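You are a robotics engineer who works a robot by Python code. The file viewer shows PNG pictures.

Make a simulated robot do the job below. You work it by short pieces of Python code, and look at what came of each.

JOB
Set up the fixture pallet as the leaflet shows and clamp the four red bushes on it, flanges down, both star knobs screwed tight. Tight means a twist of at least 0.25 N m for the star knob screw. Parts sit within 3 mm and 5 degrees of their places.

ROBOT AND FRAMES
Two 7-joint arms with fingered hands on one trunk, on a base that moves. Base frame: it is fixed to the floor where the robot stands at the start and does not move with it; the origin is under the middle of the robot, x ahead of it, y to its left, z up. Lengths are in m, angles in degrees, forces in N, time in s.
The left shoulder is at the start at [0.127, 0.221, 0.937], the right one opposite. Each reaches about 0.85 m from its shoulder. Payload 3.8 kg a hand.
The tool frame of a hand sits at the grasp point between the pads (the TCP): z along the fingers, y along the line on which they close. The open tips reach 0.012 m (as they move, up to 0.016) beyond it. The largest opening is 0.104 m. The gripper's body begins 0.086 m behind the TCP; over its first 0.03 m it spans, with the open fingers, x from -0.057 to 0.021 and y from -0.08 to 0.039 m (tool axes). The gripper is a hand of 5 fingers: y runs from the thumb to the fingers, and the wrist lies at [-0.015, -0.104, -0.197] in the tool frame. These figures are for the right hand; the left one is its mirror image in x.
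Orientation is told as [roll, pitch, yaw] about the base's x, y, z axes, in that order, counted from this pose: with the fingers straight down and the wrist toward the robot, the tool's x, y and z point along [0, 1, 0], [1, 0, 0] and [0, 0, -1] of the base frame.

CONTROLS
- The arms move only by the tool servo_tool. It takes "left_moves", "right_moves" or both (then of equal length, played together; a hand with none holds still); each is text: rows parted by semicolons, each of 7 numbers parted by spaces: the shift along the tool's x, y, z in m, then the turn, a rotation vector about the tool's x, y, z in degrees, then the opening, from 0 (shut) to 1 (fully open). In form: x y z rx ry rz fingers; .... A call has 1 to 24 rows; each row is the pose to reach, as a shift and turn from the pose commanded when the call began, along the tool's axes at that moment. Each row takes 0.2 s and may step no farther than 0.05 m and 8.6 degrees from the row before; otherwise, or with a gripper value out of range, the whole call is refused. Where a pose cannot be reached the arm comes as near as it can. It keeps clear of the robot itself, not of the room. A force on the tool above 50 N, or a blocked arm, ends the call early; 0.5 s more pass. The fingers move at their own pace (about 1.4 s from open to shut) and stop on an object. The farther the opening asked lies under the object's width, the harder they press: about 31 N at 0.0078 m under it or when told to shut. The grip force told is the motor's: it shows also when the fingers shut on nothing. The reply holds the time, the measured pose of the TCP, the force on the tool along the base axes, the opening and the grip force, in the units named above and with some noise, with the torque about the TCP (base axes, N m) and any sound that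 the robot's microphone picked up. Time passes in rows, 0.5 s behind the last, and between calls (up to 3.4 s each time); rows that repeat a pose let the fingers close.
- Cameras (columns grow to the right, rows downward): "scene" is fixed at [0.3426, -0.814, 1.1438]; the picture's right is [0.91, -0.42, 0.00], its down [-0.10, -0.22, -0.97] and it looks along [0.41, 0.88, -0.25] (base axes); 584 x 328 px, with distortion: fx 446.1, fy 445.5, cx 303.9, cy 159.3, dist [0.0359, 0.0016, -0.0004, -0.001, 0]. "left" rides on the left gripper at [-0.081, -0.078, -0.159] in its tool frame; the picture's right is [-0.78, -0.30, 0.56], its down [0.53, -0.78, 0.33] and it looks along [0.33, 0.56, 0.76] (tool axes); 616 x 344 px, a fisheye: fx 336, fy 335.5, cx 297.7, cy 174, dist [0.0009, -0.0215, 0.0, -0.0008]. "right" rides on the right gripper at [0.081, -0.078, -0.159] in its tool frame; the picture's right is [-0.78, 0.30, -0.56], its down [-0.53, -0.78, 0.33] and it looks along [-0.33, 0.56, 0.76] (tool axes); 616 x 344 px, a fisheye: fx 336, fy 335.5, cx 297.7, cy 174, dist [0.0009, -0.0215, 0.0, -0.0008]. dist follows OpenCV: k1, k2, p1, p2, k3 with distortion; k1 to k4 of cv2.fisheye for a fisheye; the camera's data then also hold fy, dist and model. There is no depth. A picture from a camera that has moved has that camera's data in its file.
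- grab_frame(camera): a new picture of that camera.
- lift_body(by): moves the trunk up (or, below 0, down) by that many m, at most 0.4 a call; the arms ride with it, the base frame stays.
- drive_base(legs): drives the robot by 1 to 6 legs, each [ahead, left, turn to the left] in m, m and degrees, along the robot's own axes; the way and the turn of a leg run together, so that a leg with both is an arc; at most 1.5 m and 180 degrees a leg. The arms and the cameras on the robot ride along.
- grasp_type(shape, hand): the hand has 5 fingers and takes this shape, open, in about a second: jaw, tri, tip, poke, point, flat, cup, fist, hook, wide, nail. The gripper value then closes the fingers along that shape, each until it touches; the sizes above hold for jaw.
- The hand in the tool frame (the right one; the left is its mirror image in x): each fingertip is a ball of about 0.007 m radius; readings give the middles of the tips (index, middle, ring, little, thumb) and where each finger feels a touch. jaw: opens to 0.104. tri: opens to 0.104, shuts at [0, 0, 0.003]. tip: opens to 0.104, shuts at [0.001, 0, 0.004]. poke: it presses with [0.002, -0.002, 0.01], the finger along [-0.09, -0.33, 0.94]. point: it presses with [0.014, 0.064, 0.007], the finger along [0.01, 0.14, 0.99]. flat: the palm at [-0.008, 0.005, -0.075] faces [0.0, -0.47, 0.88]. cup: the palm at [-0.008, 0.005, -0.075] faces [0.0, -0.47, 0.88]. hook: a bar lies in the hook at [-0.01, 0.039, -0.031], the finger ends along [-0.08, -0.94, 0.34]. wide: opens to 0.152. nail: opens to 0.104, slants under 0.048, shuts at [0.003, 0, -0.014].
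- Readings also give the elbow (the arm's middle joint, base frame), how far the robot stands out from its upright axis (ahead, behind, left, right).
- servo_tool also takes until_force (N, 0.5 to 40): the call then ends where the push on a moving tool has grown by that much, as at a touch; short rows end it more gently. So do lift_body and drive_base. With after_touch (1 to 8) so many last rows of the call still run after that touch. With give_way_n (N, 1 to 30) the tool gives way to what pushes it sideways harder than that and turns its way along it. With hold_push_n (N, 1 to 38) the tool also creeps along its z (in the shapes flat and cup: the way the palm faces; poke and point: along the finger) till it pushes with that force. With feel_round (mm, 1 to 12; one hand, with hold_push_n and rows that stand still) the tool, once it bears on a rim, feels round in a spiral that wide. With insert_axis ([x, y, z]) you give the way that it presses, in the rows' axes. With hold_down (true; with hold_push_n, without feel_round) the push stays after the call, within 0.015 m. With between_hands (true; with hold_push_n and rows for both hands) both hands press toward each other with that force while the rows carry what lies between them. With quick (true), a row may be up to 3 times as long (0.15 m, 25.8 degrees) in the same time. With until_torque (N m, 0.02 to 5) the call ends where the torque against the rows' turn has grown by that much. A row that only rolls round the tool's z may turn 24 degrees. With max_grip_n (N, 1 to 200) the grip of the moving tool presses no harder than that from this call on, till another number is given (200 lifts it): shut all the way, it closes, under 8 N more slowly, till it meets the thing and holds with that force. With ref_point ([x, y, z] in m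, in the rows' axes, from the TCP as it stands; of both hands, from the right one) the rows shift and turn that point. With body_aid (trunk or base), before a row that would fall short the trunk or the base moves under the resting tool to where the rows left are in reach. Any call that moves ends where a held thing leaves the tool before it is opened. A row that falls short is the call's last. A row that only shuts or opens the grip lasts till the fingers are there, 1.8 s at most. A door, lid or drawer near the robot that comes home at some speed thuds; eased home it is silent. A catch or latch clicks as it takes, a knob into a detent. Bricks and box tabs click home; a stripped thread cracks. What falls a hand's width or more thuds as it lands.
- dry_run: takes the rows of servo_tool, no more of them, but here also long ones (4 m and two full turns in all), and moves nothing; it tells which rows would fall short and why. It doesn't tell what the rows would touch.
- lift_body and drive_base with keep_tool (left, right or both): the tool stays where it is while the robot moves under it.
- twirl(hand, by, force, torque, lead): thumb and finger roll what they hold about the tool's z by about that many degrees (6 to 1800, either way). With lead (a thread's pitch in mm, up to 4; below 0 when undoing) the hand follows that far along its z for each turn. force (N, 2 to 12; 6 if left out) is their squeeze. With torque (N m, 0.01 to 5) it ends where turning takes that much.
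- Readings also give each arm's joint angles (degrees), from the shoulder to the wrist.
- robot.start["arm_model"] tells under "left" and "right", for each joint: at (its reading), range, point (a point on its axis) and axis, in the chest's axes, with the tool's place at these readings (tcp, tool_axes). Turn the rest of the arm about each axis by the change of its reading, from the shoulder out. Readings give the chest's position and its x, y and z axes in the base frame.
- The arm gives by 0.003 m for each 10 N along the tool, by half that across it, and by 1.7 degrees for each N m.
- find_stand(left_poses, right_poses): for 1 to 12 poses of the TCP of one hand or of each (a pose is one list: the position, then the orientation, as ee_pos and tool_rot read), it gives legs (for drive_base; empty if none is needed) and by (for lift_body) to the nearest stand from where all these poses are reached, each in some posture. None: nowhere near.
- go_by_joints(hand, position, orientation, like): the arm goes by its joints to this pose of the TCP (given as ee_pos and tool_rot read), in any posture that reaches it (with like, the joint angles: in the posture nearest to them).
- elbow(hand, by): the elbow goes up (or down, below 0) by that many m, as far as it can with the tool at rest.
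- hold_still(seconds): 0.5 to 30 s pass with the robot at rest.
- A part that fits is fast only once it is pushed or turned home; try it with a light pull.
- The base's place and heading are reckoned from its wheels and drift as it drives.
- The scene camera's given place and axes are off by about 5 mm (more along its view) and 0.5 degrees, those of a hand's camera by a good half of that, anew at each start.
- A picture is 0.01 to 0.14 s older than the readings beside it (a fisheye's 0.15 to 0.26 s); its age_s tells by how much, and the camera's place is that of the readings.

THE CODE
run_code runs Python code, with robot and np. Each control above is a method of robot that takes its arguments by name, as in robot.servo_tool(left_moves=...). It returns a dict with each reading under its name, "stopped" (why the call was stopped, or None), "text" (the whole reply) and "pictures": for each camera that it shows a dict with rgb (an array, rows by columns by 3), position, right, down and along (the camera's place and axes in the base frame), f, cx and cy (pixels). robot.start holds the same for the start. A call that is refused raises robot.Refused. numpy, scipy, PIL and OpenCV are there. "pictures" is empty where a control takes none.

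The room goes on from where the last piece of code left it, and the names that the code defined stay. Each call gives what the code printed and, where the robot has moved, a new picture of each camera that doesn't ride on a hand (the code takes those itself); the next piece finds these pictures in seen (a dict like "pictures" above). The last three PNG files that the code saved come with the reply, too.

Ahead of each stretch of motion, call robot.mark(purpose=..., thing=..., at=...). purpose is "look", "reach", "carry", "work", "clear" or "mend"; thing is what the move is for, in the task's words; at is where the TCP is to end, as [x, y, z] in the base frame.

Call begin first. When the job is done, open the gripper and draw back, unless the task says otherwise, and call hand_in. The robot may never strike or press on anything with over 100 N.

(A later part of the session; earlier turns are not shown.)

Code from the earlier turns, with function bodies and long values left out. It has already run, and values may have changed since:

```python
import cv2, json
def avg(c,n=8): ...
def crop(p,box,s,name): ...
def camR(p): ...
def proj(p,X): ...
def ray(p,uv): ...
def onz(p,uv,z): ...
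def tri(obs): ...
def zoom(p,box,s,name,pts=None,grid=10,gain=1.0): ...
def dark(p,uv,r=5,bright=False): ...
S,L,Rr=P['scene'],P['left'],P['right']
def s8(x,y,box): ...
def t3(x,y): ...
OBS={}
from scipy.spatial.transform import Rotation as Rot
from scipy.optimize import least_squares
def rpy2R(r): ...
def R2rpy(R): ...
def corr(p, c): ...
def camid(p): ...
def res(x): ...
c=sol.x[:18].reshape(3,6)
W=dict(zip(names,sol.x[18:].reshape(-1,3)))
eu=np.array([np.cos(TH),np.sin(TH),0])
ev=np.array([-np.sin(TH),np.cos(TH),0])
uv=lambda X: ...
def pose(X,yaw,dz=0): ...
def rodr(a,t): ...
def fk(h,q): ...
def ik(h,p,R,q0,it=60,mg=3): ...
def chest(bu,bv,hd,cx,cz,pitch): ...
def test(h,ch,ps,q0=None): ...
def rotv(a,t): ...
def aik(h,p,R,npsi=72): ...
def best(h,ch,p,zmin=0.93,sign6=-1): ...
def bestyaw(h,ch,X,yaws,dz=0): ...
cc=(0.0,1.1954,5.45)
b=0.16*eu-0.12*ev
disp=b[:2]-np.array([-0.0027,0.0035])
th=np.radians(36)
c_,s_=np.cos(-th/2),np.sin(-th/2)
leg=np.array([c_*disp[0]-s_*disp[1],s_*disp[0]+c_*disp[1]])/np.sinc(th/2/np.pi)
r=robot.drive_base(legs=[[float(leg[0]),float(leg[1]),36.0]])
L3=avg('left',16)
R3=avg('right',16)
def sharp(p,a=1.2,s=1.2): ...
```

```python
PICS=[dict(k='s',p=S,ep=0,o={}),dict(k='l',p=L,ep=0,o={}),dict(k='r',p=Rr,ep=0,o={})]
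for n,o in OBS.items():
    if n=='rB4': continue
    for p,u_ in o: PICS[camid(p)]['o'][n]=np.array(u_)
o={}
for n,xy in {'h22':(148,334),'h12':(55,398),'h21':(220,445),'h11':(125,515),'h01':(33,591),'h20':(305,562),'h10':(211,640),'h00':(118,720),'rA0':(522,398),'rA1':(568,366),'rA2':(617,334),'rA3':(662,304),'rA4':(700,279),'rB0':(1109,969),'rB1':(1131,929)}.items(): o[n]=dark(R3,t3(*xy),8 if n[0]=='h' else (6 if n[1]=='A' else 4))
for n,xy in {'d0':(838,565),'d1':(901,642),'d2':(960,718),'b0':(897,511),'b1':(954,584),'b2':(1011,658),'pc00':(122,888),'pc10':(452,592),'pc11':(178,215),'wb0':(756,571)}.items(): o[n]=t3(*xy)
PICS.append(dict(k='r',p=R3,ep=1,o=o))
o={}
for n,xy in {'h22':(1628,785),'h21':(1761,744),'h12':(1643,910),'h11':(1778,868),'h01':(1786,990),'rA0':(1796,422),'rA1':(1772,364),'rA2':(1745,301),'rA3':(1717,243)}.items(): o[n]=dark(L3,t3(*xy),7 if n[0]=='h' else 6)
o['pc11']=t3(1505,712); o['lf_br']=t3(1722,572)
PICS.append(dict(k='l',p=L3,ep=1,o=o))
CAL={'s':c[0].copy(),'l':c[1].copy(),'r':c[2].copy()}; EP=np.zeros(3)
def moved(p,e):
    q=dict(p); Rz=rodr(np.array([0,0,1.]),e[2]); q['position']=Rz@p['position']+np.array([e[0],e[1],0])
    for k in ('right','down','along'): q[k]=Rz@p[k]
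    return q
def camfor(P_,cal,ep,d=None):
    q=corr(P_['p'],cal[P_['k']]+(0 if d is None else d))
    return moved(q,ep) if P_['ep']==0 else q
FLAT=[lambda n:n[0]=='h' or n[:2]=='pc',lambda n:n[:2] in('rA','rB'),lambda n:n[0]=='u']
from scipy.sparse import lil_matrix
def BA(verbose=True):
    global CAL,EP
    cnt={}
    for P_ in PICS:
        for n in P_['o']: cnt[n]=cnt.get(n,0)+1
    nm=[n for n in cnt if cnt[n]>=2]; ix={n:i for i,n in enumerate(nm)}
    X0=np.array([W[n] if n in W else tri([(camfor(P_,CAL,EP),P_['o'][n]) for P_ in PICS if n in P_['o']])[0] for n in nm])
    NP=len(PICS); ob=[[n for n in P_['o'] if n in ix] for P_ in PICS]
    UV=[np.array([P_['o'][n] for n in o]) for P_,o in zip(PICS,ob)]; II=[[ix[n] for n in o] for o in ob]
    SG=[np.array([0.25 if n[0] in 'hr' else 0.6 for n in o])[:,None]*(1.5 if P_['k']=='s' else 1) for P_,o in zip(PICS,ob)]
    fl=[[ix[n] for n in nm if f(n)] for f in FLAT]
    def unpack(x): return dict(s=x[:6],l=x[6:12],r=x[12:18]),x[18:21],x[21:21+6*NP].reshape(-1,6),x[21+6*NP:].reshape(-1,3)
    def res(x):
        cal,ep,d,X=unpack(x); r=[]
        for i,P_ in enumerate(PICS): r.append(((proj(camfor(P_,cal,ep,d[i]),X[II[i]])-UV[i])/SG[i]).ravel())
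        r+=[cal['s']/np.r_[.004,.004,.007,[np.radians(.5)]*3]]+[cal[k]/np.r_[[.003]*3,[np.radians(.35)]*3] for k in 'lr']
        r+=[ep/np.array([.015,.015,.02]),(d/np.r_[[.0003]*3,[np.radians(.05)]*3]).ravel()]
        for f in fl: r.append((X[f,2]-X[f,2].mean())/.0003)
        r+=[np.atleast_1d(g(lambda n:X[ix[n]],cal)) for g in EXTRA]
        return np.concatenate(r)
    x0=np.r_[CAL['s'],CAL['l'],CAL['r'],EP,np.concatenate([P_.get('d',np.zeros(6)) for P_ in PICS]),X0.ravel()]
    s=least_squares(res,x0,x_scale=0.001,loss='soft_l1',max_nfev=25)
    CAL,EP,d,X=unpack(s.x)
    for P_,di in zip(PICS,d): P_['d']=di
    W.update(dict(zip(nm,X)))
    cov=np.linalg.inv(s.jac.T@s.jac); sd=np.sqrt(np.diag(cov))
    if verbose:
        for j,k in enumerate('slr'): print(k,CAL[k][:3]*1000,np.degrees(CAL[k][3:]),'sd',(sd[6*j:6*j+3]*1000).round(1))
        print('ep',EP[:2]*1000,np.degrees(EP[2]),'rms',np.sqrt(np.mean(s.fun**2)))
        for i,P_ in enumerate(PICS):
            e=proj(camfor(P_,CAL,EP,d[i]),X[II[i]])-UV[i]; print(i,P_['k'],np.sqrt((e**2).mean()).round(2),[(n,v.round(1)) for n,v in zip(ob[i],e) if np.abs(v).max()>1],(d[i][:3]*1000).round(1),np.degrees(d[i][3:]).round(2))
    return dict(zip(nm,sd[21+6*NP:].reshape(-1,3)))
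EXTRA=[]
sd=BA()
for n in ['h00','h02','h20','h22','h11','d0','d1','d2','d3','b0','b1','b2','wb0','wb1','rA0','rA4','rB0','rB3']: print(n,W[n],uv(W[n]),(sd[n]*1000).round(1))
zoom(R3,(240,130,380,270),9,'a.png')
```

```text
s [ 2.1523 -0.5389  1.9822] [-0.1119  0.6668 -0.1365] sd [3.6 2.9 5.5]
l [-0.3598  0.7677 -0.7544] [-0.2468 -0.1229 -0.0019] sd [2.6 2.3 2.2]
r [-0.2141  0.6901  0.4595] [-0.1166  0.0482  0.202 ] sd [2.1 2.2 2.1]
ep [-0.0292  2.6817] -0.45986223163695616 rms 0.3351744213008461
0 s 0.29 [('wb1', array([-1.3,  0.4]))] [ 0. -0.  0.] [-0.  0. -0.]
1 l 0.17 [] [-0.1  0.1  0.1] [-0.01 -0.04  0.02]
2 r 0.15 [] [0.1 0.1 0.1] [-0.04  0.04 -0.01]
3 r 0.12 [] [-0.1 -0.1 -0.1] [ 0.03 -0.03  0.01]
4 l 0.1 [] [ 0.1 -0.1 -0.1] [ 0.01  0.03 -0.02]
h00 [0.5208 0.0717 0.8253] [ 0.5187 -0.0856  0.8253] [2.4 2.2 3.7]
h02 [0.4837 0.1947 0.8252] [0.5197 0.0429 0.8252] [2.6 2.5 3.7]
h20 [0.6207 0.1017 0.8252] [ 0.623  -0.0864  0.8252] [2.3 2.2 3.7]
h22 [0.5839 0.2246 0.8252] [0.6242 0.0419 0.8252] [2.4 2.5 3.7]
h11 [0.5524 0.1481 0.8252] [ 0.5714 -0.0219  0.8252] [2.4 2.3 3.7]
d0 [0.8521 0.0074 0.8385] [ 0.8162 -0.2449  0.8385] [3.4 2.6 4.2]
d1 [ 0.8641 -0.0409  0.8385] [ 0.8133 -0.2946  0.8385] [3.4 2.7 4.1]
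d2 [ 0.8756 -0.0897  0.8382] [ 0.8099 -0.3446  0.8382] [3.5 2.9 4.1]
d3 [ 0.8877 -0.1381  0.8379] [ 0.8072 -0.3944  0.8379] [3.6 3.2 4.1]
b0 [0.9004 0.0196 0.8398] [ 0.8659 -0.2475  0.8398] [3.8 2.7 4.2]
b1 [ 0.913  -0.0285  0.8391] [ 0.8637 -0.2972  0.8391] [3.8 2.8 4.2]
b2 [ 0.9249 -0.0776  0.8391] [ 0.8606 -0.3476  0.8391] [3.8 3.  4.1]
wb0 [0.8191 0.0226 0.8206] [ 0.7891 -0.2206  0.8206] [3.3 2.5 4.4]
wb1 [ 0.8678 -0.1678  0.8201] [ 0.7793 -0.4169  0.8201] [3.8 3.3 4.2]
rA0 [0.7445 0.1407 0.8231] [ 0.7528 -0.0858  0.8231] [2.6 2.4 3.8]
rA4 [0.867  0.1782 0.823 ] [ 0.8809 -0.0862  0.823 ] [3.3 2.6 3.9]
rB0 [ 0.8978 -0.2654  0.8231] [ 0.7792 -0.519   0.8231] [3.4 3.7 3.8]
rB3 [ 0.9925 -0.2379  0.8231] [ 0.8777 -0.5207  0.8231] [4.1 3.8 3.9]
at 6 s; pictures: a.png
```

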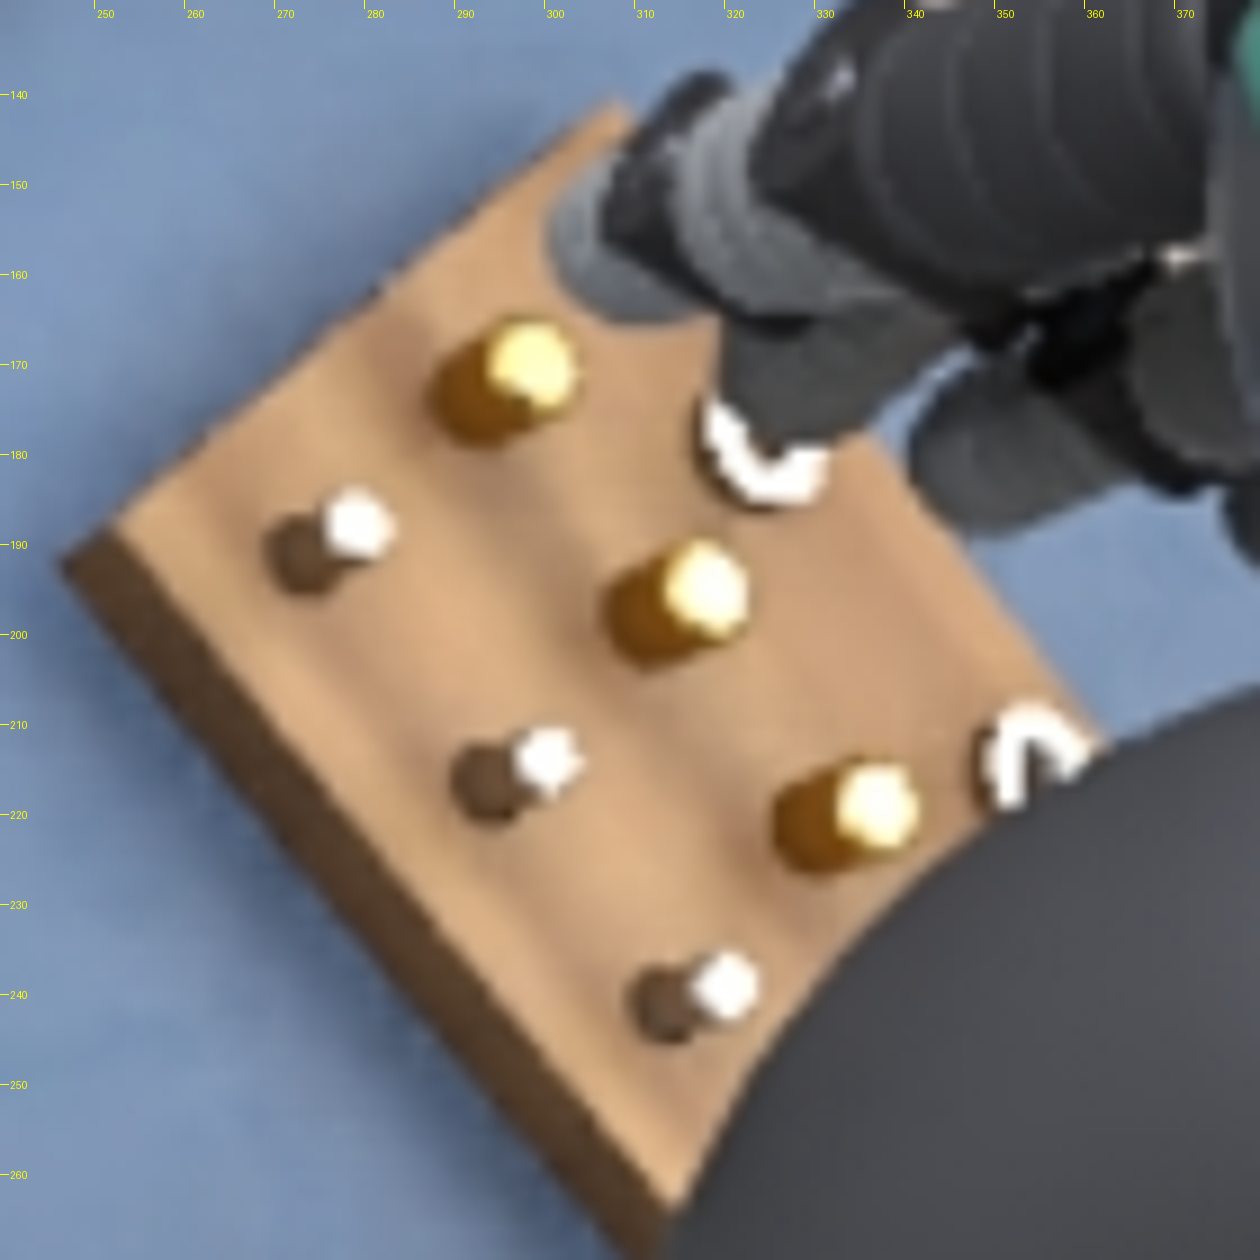

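```python
g=[robot.grab_frame(camera='right') for i in range(6)]
print(g[0].keys(), g[0]['text'])
print(np.array([np.r_[x['pictures']['right']['position'],x['pictures']['right']['along']] for x in g]))
ST=r
def tool(h,r=None):
    r=r or ST; return np.array(r[h+'_ee_pos'],float),rpy2R(r[h+'_tool_rot'])
p,R=tool('right')
print('mount',R.T@(R3['position']-p),camR(R3)@R)
def circ(C,r,n=24,nrm=(0,0,1)):
    nrm=np.array(nrm,float); nrm/=np.linalg.norm(nrm); a=np.cross(nrm,[1,0,0.1]); a/=np.linalg.norm(a); b=np.cross(nrm,a)
    t=np.linspace(0,2*np.pi,n,endpoint=False); return np.array(C)+r*(np.outer(np.cos(t),a)+np.outer(np.sin(t),b))
cam=corr(R3,CAL['r'])
pts=[]
for t in ST['right_fingertips']:
    C_=p+R@np.array(t); pts+=list(proj(cam,circ(C_,0.007,24,C_-cam['position'])))
for n,rad in [('d0',.005),('d1',.005),('b0',.0075),('b1',.0075)]:
    pts+=list(proj(cam,circ(W[n],rad,12)))+list(proj(cam,circ([*W[n][:2],0.8205],rad,12)))
zoom(R3,(235,120,395,344),6,'a.png',pts=pts)
pts=[]
for n in ['h20','h21','h10','h11','rA0','rA1','rA2']: pts+=list(proj(cam,circ(W[n],0.006,12)))
zoom(R3,(20,80,240,230),8,'b.png',pts=pts)
```

```text
dict_keys(['stopped', 'text', 'taken', 'pictures']) taken
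[[ 0.5591 -0.0111  1.2377  0.6456  0.0508 -0.7619]
 [ 0.5591 -0.0111  1.2377  0.6456  0.0508 -0.7619]
 [ 0.5591 -0.0111  1.2377  0.6456  0.0508 -0.7619]
 [ 0.5591 -0.0111  1.2377  0.6456  0.0508 -0.7619]
 [ 0.5591 -0.0111  1.2377  0.6456  0.0508 -0.7619]
 [ 0.5591 -0.0111  1.2377  0.6456  0.0508 -0.7619]]
mount [ 0.0815 -0.0772 -0.1593] [[-0.7748  0.2955 -0.559 ]
 [-0.5351 -0.7774  0.3307]
 [-0.3368  0.5553  0.7604]]
at 6 s; pictures: a.png, b.png
```

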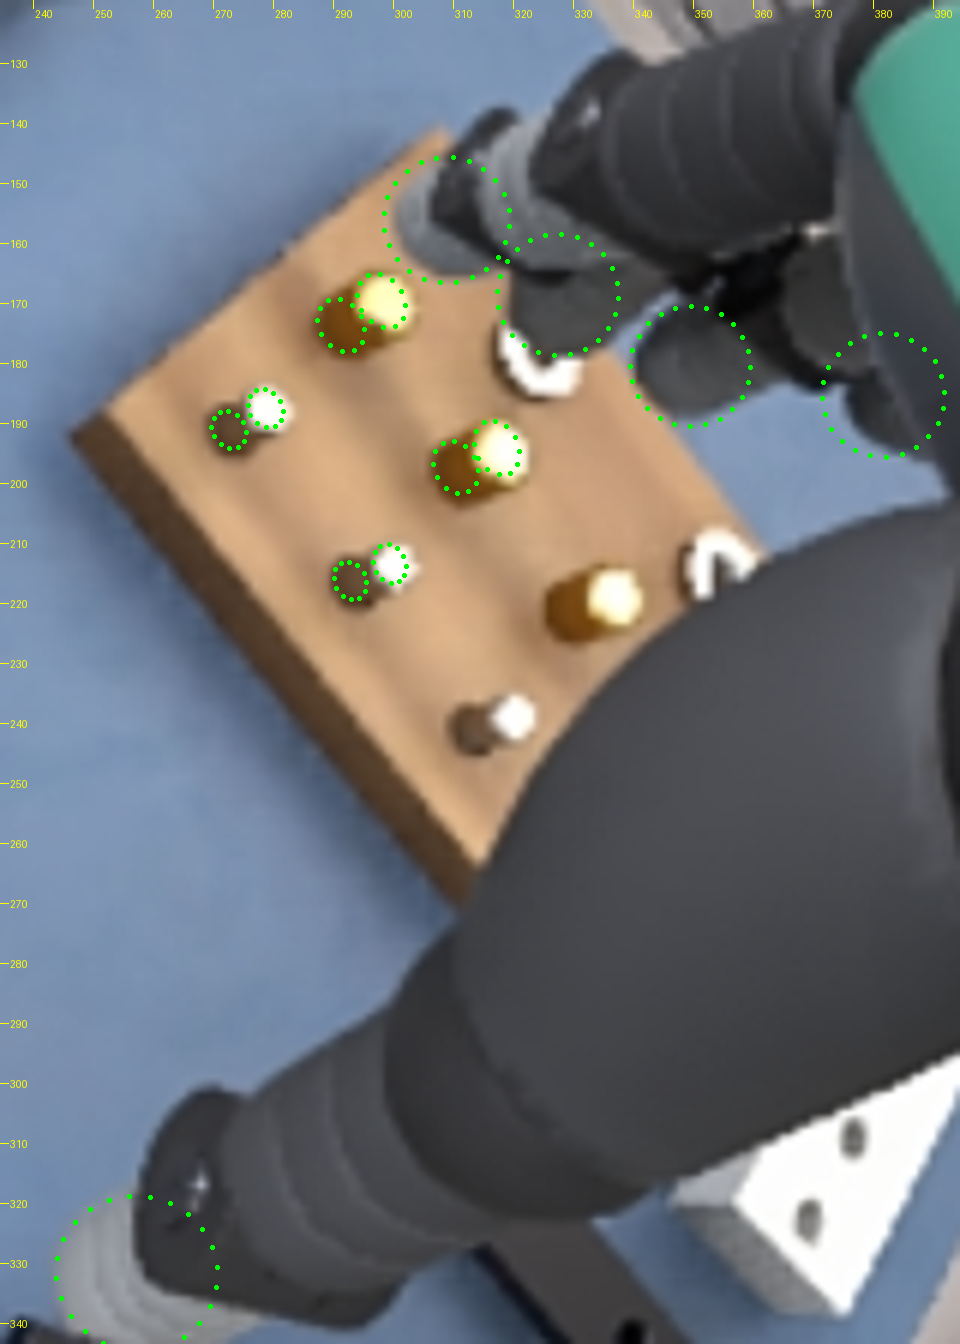

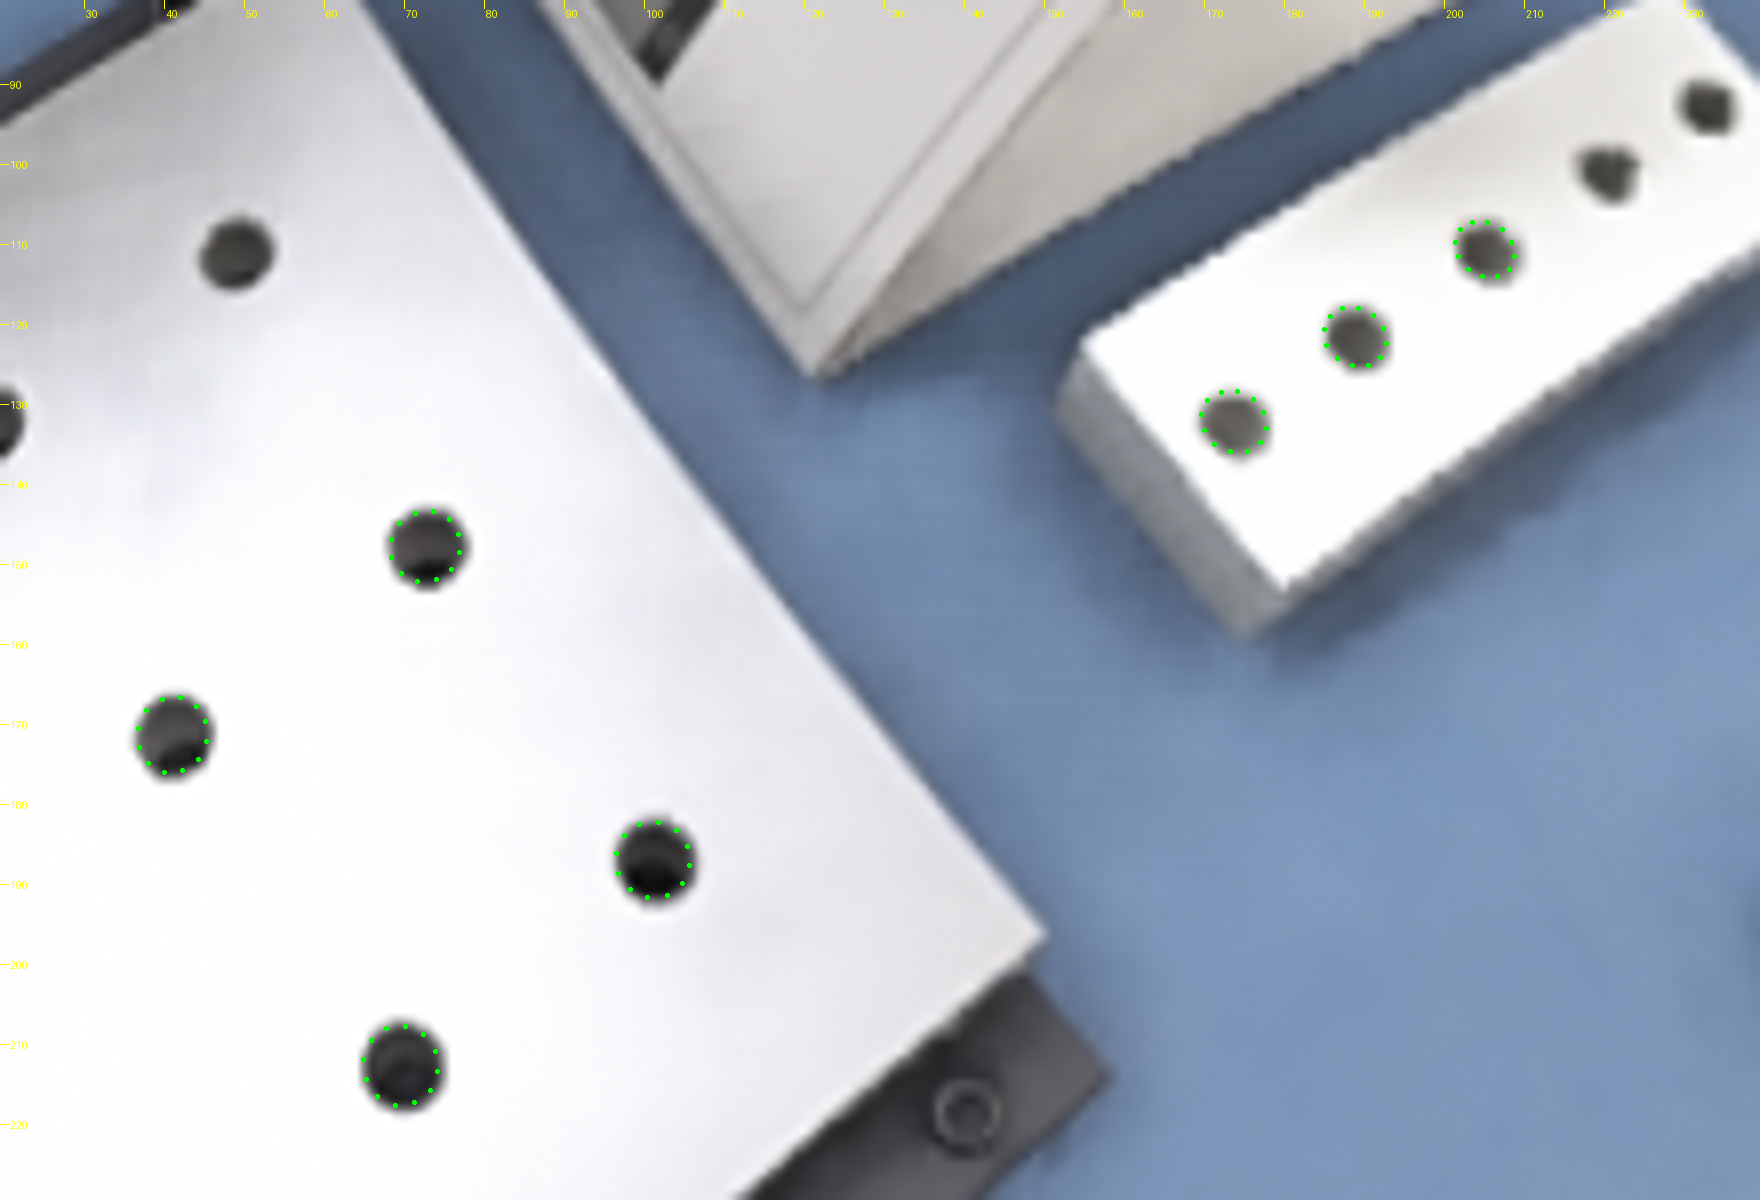

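```python
from scipy.spatial.transform import Slerp
G={'left':1.0,'right':1.0}
LOG=[]
def Y(yaw,roll=0,pitch=0): return rpy2R([roll,pitch,yaw])
def plan(p0,R0_,g0,wps,v=0.045,w=8.0,blend=0.04,acc=0.014,gs=None):
    # wps: list of (pos,R or None,g or None); corners rounded; eased at both ends
    Ps=[np.array(p0,float)];Rs=[R0_];Gs=[g0]
    for p,R,g in wps: Ps.append(np.array(p,float)); Rs.append(Rs[-1] if R is None else R); Gs.append(Gs[-1] if g is None else g)
    n=len(Ps)-1; Ls=[max(np.linalg.norm(Ps[i+1]-Ps[i]),1e-6) for i in range(n)]
    sl=Slerp(np.arange(n+1),Rot.from_matrix(np.array(Rs)))
    ts=np.linspace(0,n,n*200+1); PP=np.array([np.interp(ts,np.arange(n+1),np.array(Ps)[:,k]) for k in range(3)]).T
    for i in range(1,n):
        d=min(blend,Ls[i-1]*0.5,Ls[i]*0.5); a=d/Ls[i-1]; b=d/Ls[i]; A_=Ps[i]+(Ps[i-1]-Ps[i])*a; B_=Ps[i]+(Ps[i+1]-Ps[i])*b
        m=(ts>=i-a)&(ts<=i+b); s=np.where(ts[m]<i,(ts[m]-(i-a))/a*0.5,0.5+(ts[m]-i)/b*0.5)[:,None]
        PP[m]=(1-s)**2*A_+2*s*(1-s)*Ps[i]+s**2*B_
    RR=sl(ts); dp=np.linalg.norm(np.diff(PP,axis=0),axis=1); dr=np.degrees((RR[1:]*RR[:-1].inv()).magnitude())
    s=np.r_[0,np.cumsum(np.maximum(np.maximum(dp,dr*v/w),1e-9))]; Ltot=s[-1]
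    N=1
    while True:
        st=np.minimum(v,acc*np.minimum(np.arange(1,N+1),np.arange(N,0,-1)))
        if st.sum()>=Ltot: break
        N+=1
    sk=np.cumsum(st)*Ltot/st.sum(); tk=np.clip(np.interp(sk,s,ts),0,n)
    return [(np.array([np.interp(t,ts,PP[:,k]) for k in range(3)]),sl(t).as_matrix(),float(np.interp(t,np.arange(n+1),Gs))) for t in tk]
def txt(p0,R0_,seq):
    return '; '.join(' '.join('%.5f'%x for x in np.r_[R0_.T@(p-p0),np.degrees(Rot.from_matrix(R0_.T@R).as_rotvec()),np.clip(g,0,1)]) for p,R,g in seq)
def show(r,h):
    print('t',r.get('time_s'),h,np.array(r[h+'_ee_pos']),r[h+'_tool_rot'],'F',r[h+'_force'],'T',r[h+'_ft_torque'],'gap',r[h+'_finger_gap'],'grip',r[h+'_gripper_force'],'q',r[h+'_joint angles'],'stopped:',r['stopped'])
    known=('time_s','left_','right_','trunk','robot x','stands','chest')
    for l in r['text'].split('\n'):
        if not l.startswith(known) or (l.startswith(h) and not any(l.startswith(h+'_'+k+':') for k in ('ee_pos','tool_rot','force','ft_torque','finger_gap','gripper_force','shape','fingertips','joint angles','elbow'))): print('   ',l)
def servo(h,seq,base=None,**kw):
    global ST
    p0,R0_=base or tool(h)
    r=robot.servo_tool(**{h+'_moves':txt(p0,R0_,seq)},**kw); ST=r; G[h]=seq[-1][2]; LOG.append((h,seq[-1],r)); show(r,h); return r
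def dry(h,wps,**k):
    p0,R0_=tool(h); seq=plan(p0,R0_,G[h],wps,**k); seq=seq if len(seq)<=24 else [seq[int(i)] for i in np.linspace(0,len(seq)-1,24)]
    print(len(seq),robot.dry_run(**{h+'_moves':txt(p0,R0_,seq)})['text'])
up=lambda X,dz: np.array(X,float)+[0,0,dz]
robot.mark(purpose="reach",thing="steel dowel pin 1",at=[float(x) for x in up(W['d0'],-0.004)])
ST=robot.grasp_type(shape='tip',hand='right'); print(ST['text'])
dry('right',[(up(W['d0'],0.09),Y(25),0.35),(up(W['d0'],0.0),None,None),(up(W['d0'],0.06),None,None),(up(W['h22'],0.08),Y(25),None),(up(W['h22'],0.01),None,None),(up(W['h22'],0.06),None,None),(up(W['h00'],0.06),None,None),(up(W['h00'],0.01),None,None)])
R4=avg('right',3); zoom(R4,(0,0,616,344),2.5,'a.png',grid=50)
```

```text
time_s: 7.2
left_ee_pos: [0.5571, 0.3852, 1.1043]
left_tool_rot: [-0.1, 0.0, 35.6]
left_force: [-0.4, 0.3, -0.5]
left_ft_torque: [-0.02, 0.01, 0.0]
left_finger_gap: 0.1038
left_gripper_force: 0.1
left_shape: jaw
left_fingertips: [[-0.0056, 0.0582, 0.0033], [0.0103, 0.0588, 0.0042], [0.0278, 0.06, -0.0001], [0.0429, 0.0581, -0.0194], [0.0, -0.0585, 0.0032]]
left_joint angles: [96.2, 46.3, -73.0, 101.3, 64.2, -84.9, 52.4]
left_elbow: [0.1623, 0.417, 1.2027]
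right_ee_pos: [0.6686, -0.0316, 1.078]
right_tool_rot: [0.0, 0.0, 35.6]
right_force: [-0.1, -0.6, 0.9]
right_ft_torque: [-0.03, 0.01, 0.0]
right_finger_gap: 0.098
right_gripper_force: 0.0
right_shape: tip
right_fingertips: [[-0.0005, 0.0583, 0.0016], [-0.0089, -0.0033, -0.0465], [-0.0255, -0.0065, -0.0525], [-0.0357, -0.0091, -0.0539], [-0.0004, -0.0588, 0.0021]]
right_joint angles: [4.6, 113.3, 13.5, 136.9, 83.3, -58.7, 59.3]
right_elbow: [0.5273, -0.4247, 1.3142]
trunk travel left (down, up): [-0.267, 0.189]
robot x, y, heading: [0.1869, -0.071, 35.6]
stands out: [0.64, 0.37, 0.487, 0.565]
chest position: [0.1879, -0.0721, 1.1957]
chest axes: [[0.8089, 0.5801, -0.095], [-0.5828, 0.8126, 0.0], [0.0772, 0.0554, 0.9955]]
24 right hand would fall short: row 15, 16, 17, 18, 19, 20, 21, 22, 23, 24 (row 15: joint 1, 2 at its end (1 is at the shoulder); short by 0.046 m and 0.0 degrees; another posture of the arm reaches the last pose; with body_aid the robot looks for a place from which the rows are in reach)
right fingertips at the last pose, as now bent (base frame): [[0.573, 0.095, 0.834], [0.52, 0.061, 0.883], [0.524, 0.045, 0.891], [0.527, 0.034, 0.895], [0.466, 0.045, 0.834]]
at 10 s; pictures: scene, a.png
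```

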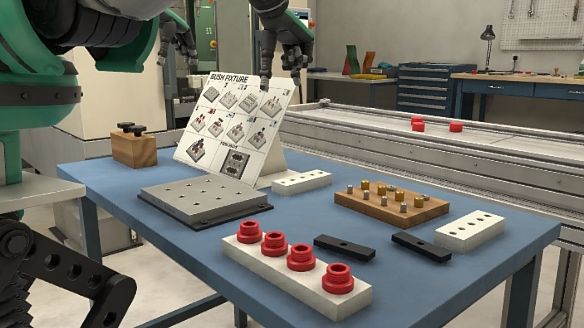

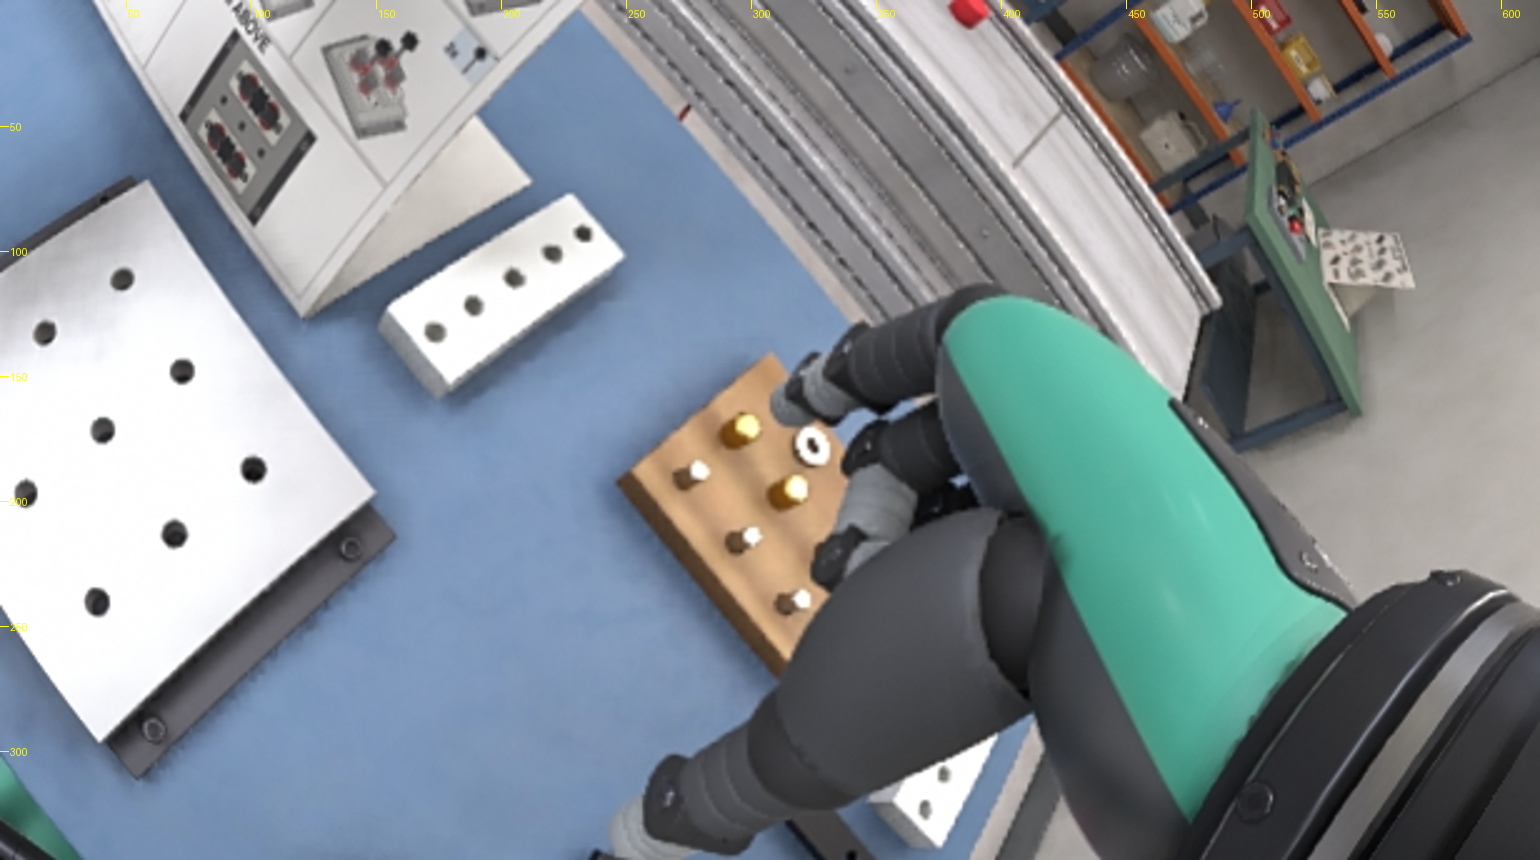

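```python
print(R3['position'],R4['position'],R3['along'],R4['along'],R3['right'],R4['right'])
L4=avg('left',1); print(L3['position'],L4['position'])
def chestnow(): return np.array(ST['chest position']),np.array(ST['chest axes']).T
def fkb(h,q):
    cp,cR=chestnow(); x,R,pts,_=fk(h,q); return cR@x+cp,cR@R,pts@cR.T+cp
def sols(h,X,R,n=72):
    cp,cR=chestnow(); Q,El,mg,w=aik(h,cR.T@(np.array(X)-cp),cR.T@R,n); ok=mg>2; return Q[ok],El[ok]@cR.T+cp,mg[ok]
tgt=up(W['d0'],0.075)
Q,El,mg=sols('right',tgt,Y(25))
for q,e,m in zip(Q,El,mg):
    if q[5]<0 and q[2]<0: print(q.round(),e.round(2),round(m))
q0=np.array(ST['right_joint angles'])
q1=Q[np.argmin(np.abs(Q-[79,55,-88,92,55,-54,60]).sum(1))]; print(q1)
for t in np.linspace(0,1,9):
    x,R,pts=fkb('right',q0+(q1-q0)*t); print(x.round(3),uv(x).round(3),R2rpy(R).round(),pts[3].round(2))
```

```text
[ 0.5591 -0.0111  1.2377] [ 0.5576 -0.0104  1.2376] [ 0.6456  0.0508 -0.7619] [ 0.6451  0.0521 -0.7624] [ 0.6934 -0.457   0.5571] [ 0.6936 -0.4589  0.5555]
[0.542  0.2741 1.2636] [0.5416 0.2727 1.2637]
[ 124.   53. -142.   96.   66.  -39.   68.] [ 0.62 -0.31  1.26] 5
[ 119.   56. -135.   96.   64.  -42.   66.] [ 0.62 -0.32  1.25] 12
[ 114.   59. -127.   96.   62.  -45.   64.] [ 0.62 -0.32  1.23] 20
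[ 107.   61. -118.   96.   60.  -48.   61.] [ 0.62 -0.33  1.21] 29
[ 100.   63. -109.   96.   58.  -51.   59.] [ 0.62 -0.34  1.19] 38
[ 91.  63. -98.  96.  56. -54.  57.] [ 0.62 -0.34  1.18] 48
[ 83.  64. -87.  96.  54. -57.  54.] [ 0.62 -0.34  1.16] 48
[ 74.  63. -76.  96.  52. -60.  52.] [ 0.61 -0.34  1.14] 48
[ 66.  62. -66.  96.  49. -63.  49.] [ 0.61 -0.34  1.12] 48
[ 59.  60. -57.  96.  47. -65.  47.] [ 0.61 -0.34  1.11] 48
[ 53.  58. -49.  96.  44. -68.  44.] [ 0.6  -0.34  1.09] 47
[ 48.  55. -41.  96.  42. -70.  41.] [ 0.6  -0.33  1.07] 45
[ 44.  52. -35.  96.  39. -73.  38.] [ 0.59 -0.32  1.06] 42
[ 41.  48. -29.  96.  36. -75.  35.] [ 0.58 -0.32  1.04] 40
[ 38.  45. -24.  96.  34. -77.  32.] [ 0.58 -0.31  1.03] 38
[ 36.  41. -20.  96.  31. -79.  29.] [ 0.57 -0.3   1.01] 36
[ 35.  38. -16.  96.  28. -80.  26.] [ 0.56 -0.29  1.  ] 35
[ 34.  34. -12.  96.  25. -82.  23.] [ 0.56 -0.27  0.99] 33
[ 33.  30.  -8.  96.  22. -83.  20.] [ 0.55 -0.26  0.98] 32
[ 32.  26.  -5.  96.  18. -84.  17.] [ 0.54 -0.25  0.97] 31
[ 32.  22.  -2.  96.  15. -85.  13.] [ 0.53 -0.23  0.96] 30
[ 82.6873  63.5966 -87.1097  96.1869  53.8768 -57.2169  54.2677]
[ 0.668 -0.033  1.079] [ 0.628 -0.229  1.079] [-0. -0. 36.] [ 0.53 -0.43  1.31]
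[ 0.717 -0.056  1.078] [ 0.668 -0.266  1.078] [ 5. -2. 28.] [ 0.52 -0.45  1.28]
[ 0.755 -0.075  1.064] [ 0.699 -0.294  1.064] [ 9. -2. 22.] [ 0.53 -0.46  1.25]
[ 0.783 -0.082  1.04 ] [ 0.724 -0.31   1.04 ] [12. -1. 18.] [ 0.53 -0.46  1.22]
[ 0.803 -0.077  1.009] [ 0.745 -0.311  1.009] [14. -0. 17.] [ 0.55 -0.45  1.19]
[ 0.817 -0.06   0.977] [ 0.763 -0.299  0.977] [14.  1. 17.] [ 0.56 -0.43  1.17]
[ 0.827 -0.037  0.948] [ 0.779 -0.28   0.948] [11.  2. 19.] [ 0.58 -0.4   1.15]
[ 0.837 -0.013  0.926] [ 0.796 -0.26   0.926] [ 7.  1. 22.] [ 0.6  -0.37  1.15]
[0.852 0.007 0.914] [ 0.816 -0.245  0.914] [ 0. -0. 25.] [ 0.62 -0.34  1.16]
at 12 s; pictures: none, as the robot has not moved
```

```python
ST=robot.go_by_joints(hand='right',position=[float(x) for x in tgt],orientation=[0,0,25],like=[float(x) for x in q1]); show(ST,'right')
print(ST['chest position'],ST['robot x, y, heading'])
R5=avg('right',6); cam=corr(R5,CAL['r'])
pts=[]
for n,rad in [('d0',.005),('d1',.005),('d2',.005),('b0',.0075),('b1',.0075)]:
    pts+=list(proj(cam,circ(W[n],rad,12)))+list(proj(cam,circ([*W[n][:2],0.8205],rad,12)))
zoom(R5,(0,0,616,344),3,'a.png',grid=50); zoom(R5,(170,170,350,344),7,'b.png',pts=pts)
dry('right',[(up(W['d0'],0.0),None,0.3),(up(W['d0'],0.06),None,None),(up(W['h22'],0.08),Y(25),None),(up(W['h22'],0.01),None,None),(up(W['h22'],0.06),None,None),(up(W['h00'],0.06),None,None),(up(W['h00'],0.01),None,None)])
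```

```text
t 16.7 right [0.8508 0.0076 0.9129] [0.2, 0.1, 24.8] F [0.3, -0.9, -0.2] T [-0.01, 0.0, 0.01] gap 0.098 grip 0.0 q [78.8, 63.4, -82.6, 96.0, 53.0, -58.2, 53.4] stopped: None
[0.187, -0.0717, 1.1975] [0.1869, -0.071, 35.6]
19 every row is in reach
right fingertips at the last pose, as now bent (base frame): [[0.575, 0.095, 0.833], [0.522, 0.06, 0.882], [0.526, 0.045, 0.89], [0.53, 0.034, 0.897], [0.468, 0.045, 0.833]]
at 22 s; pictures: scene, a.png, b.png
```

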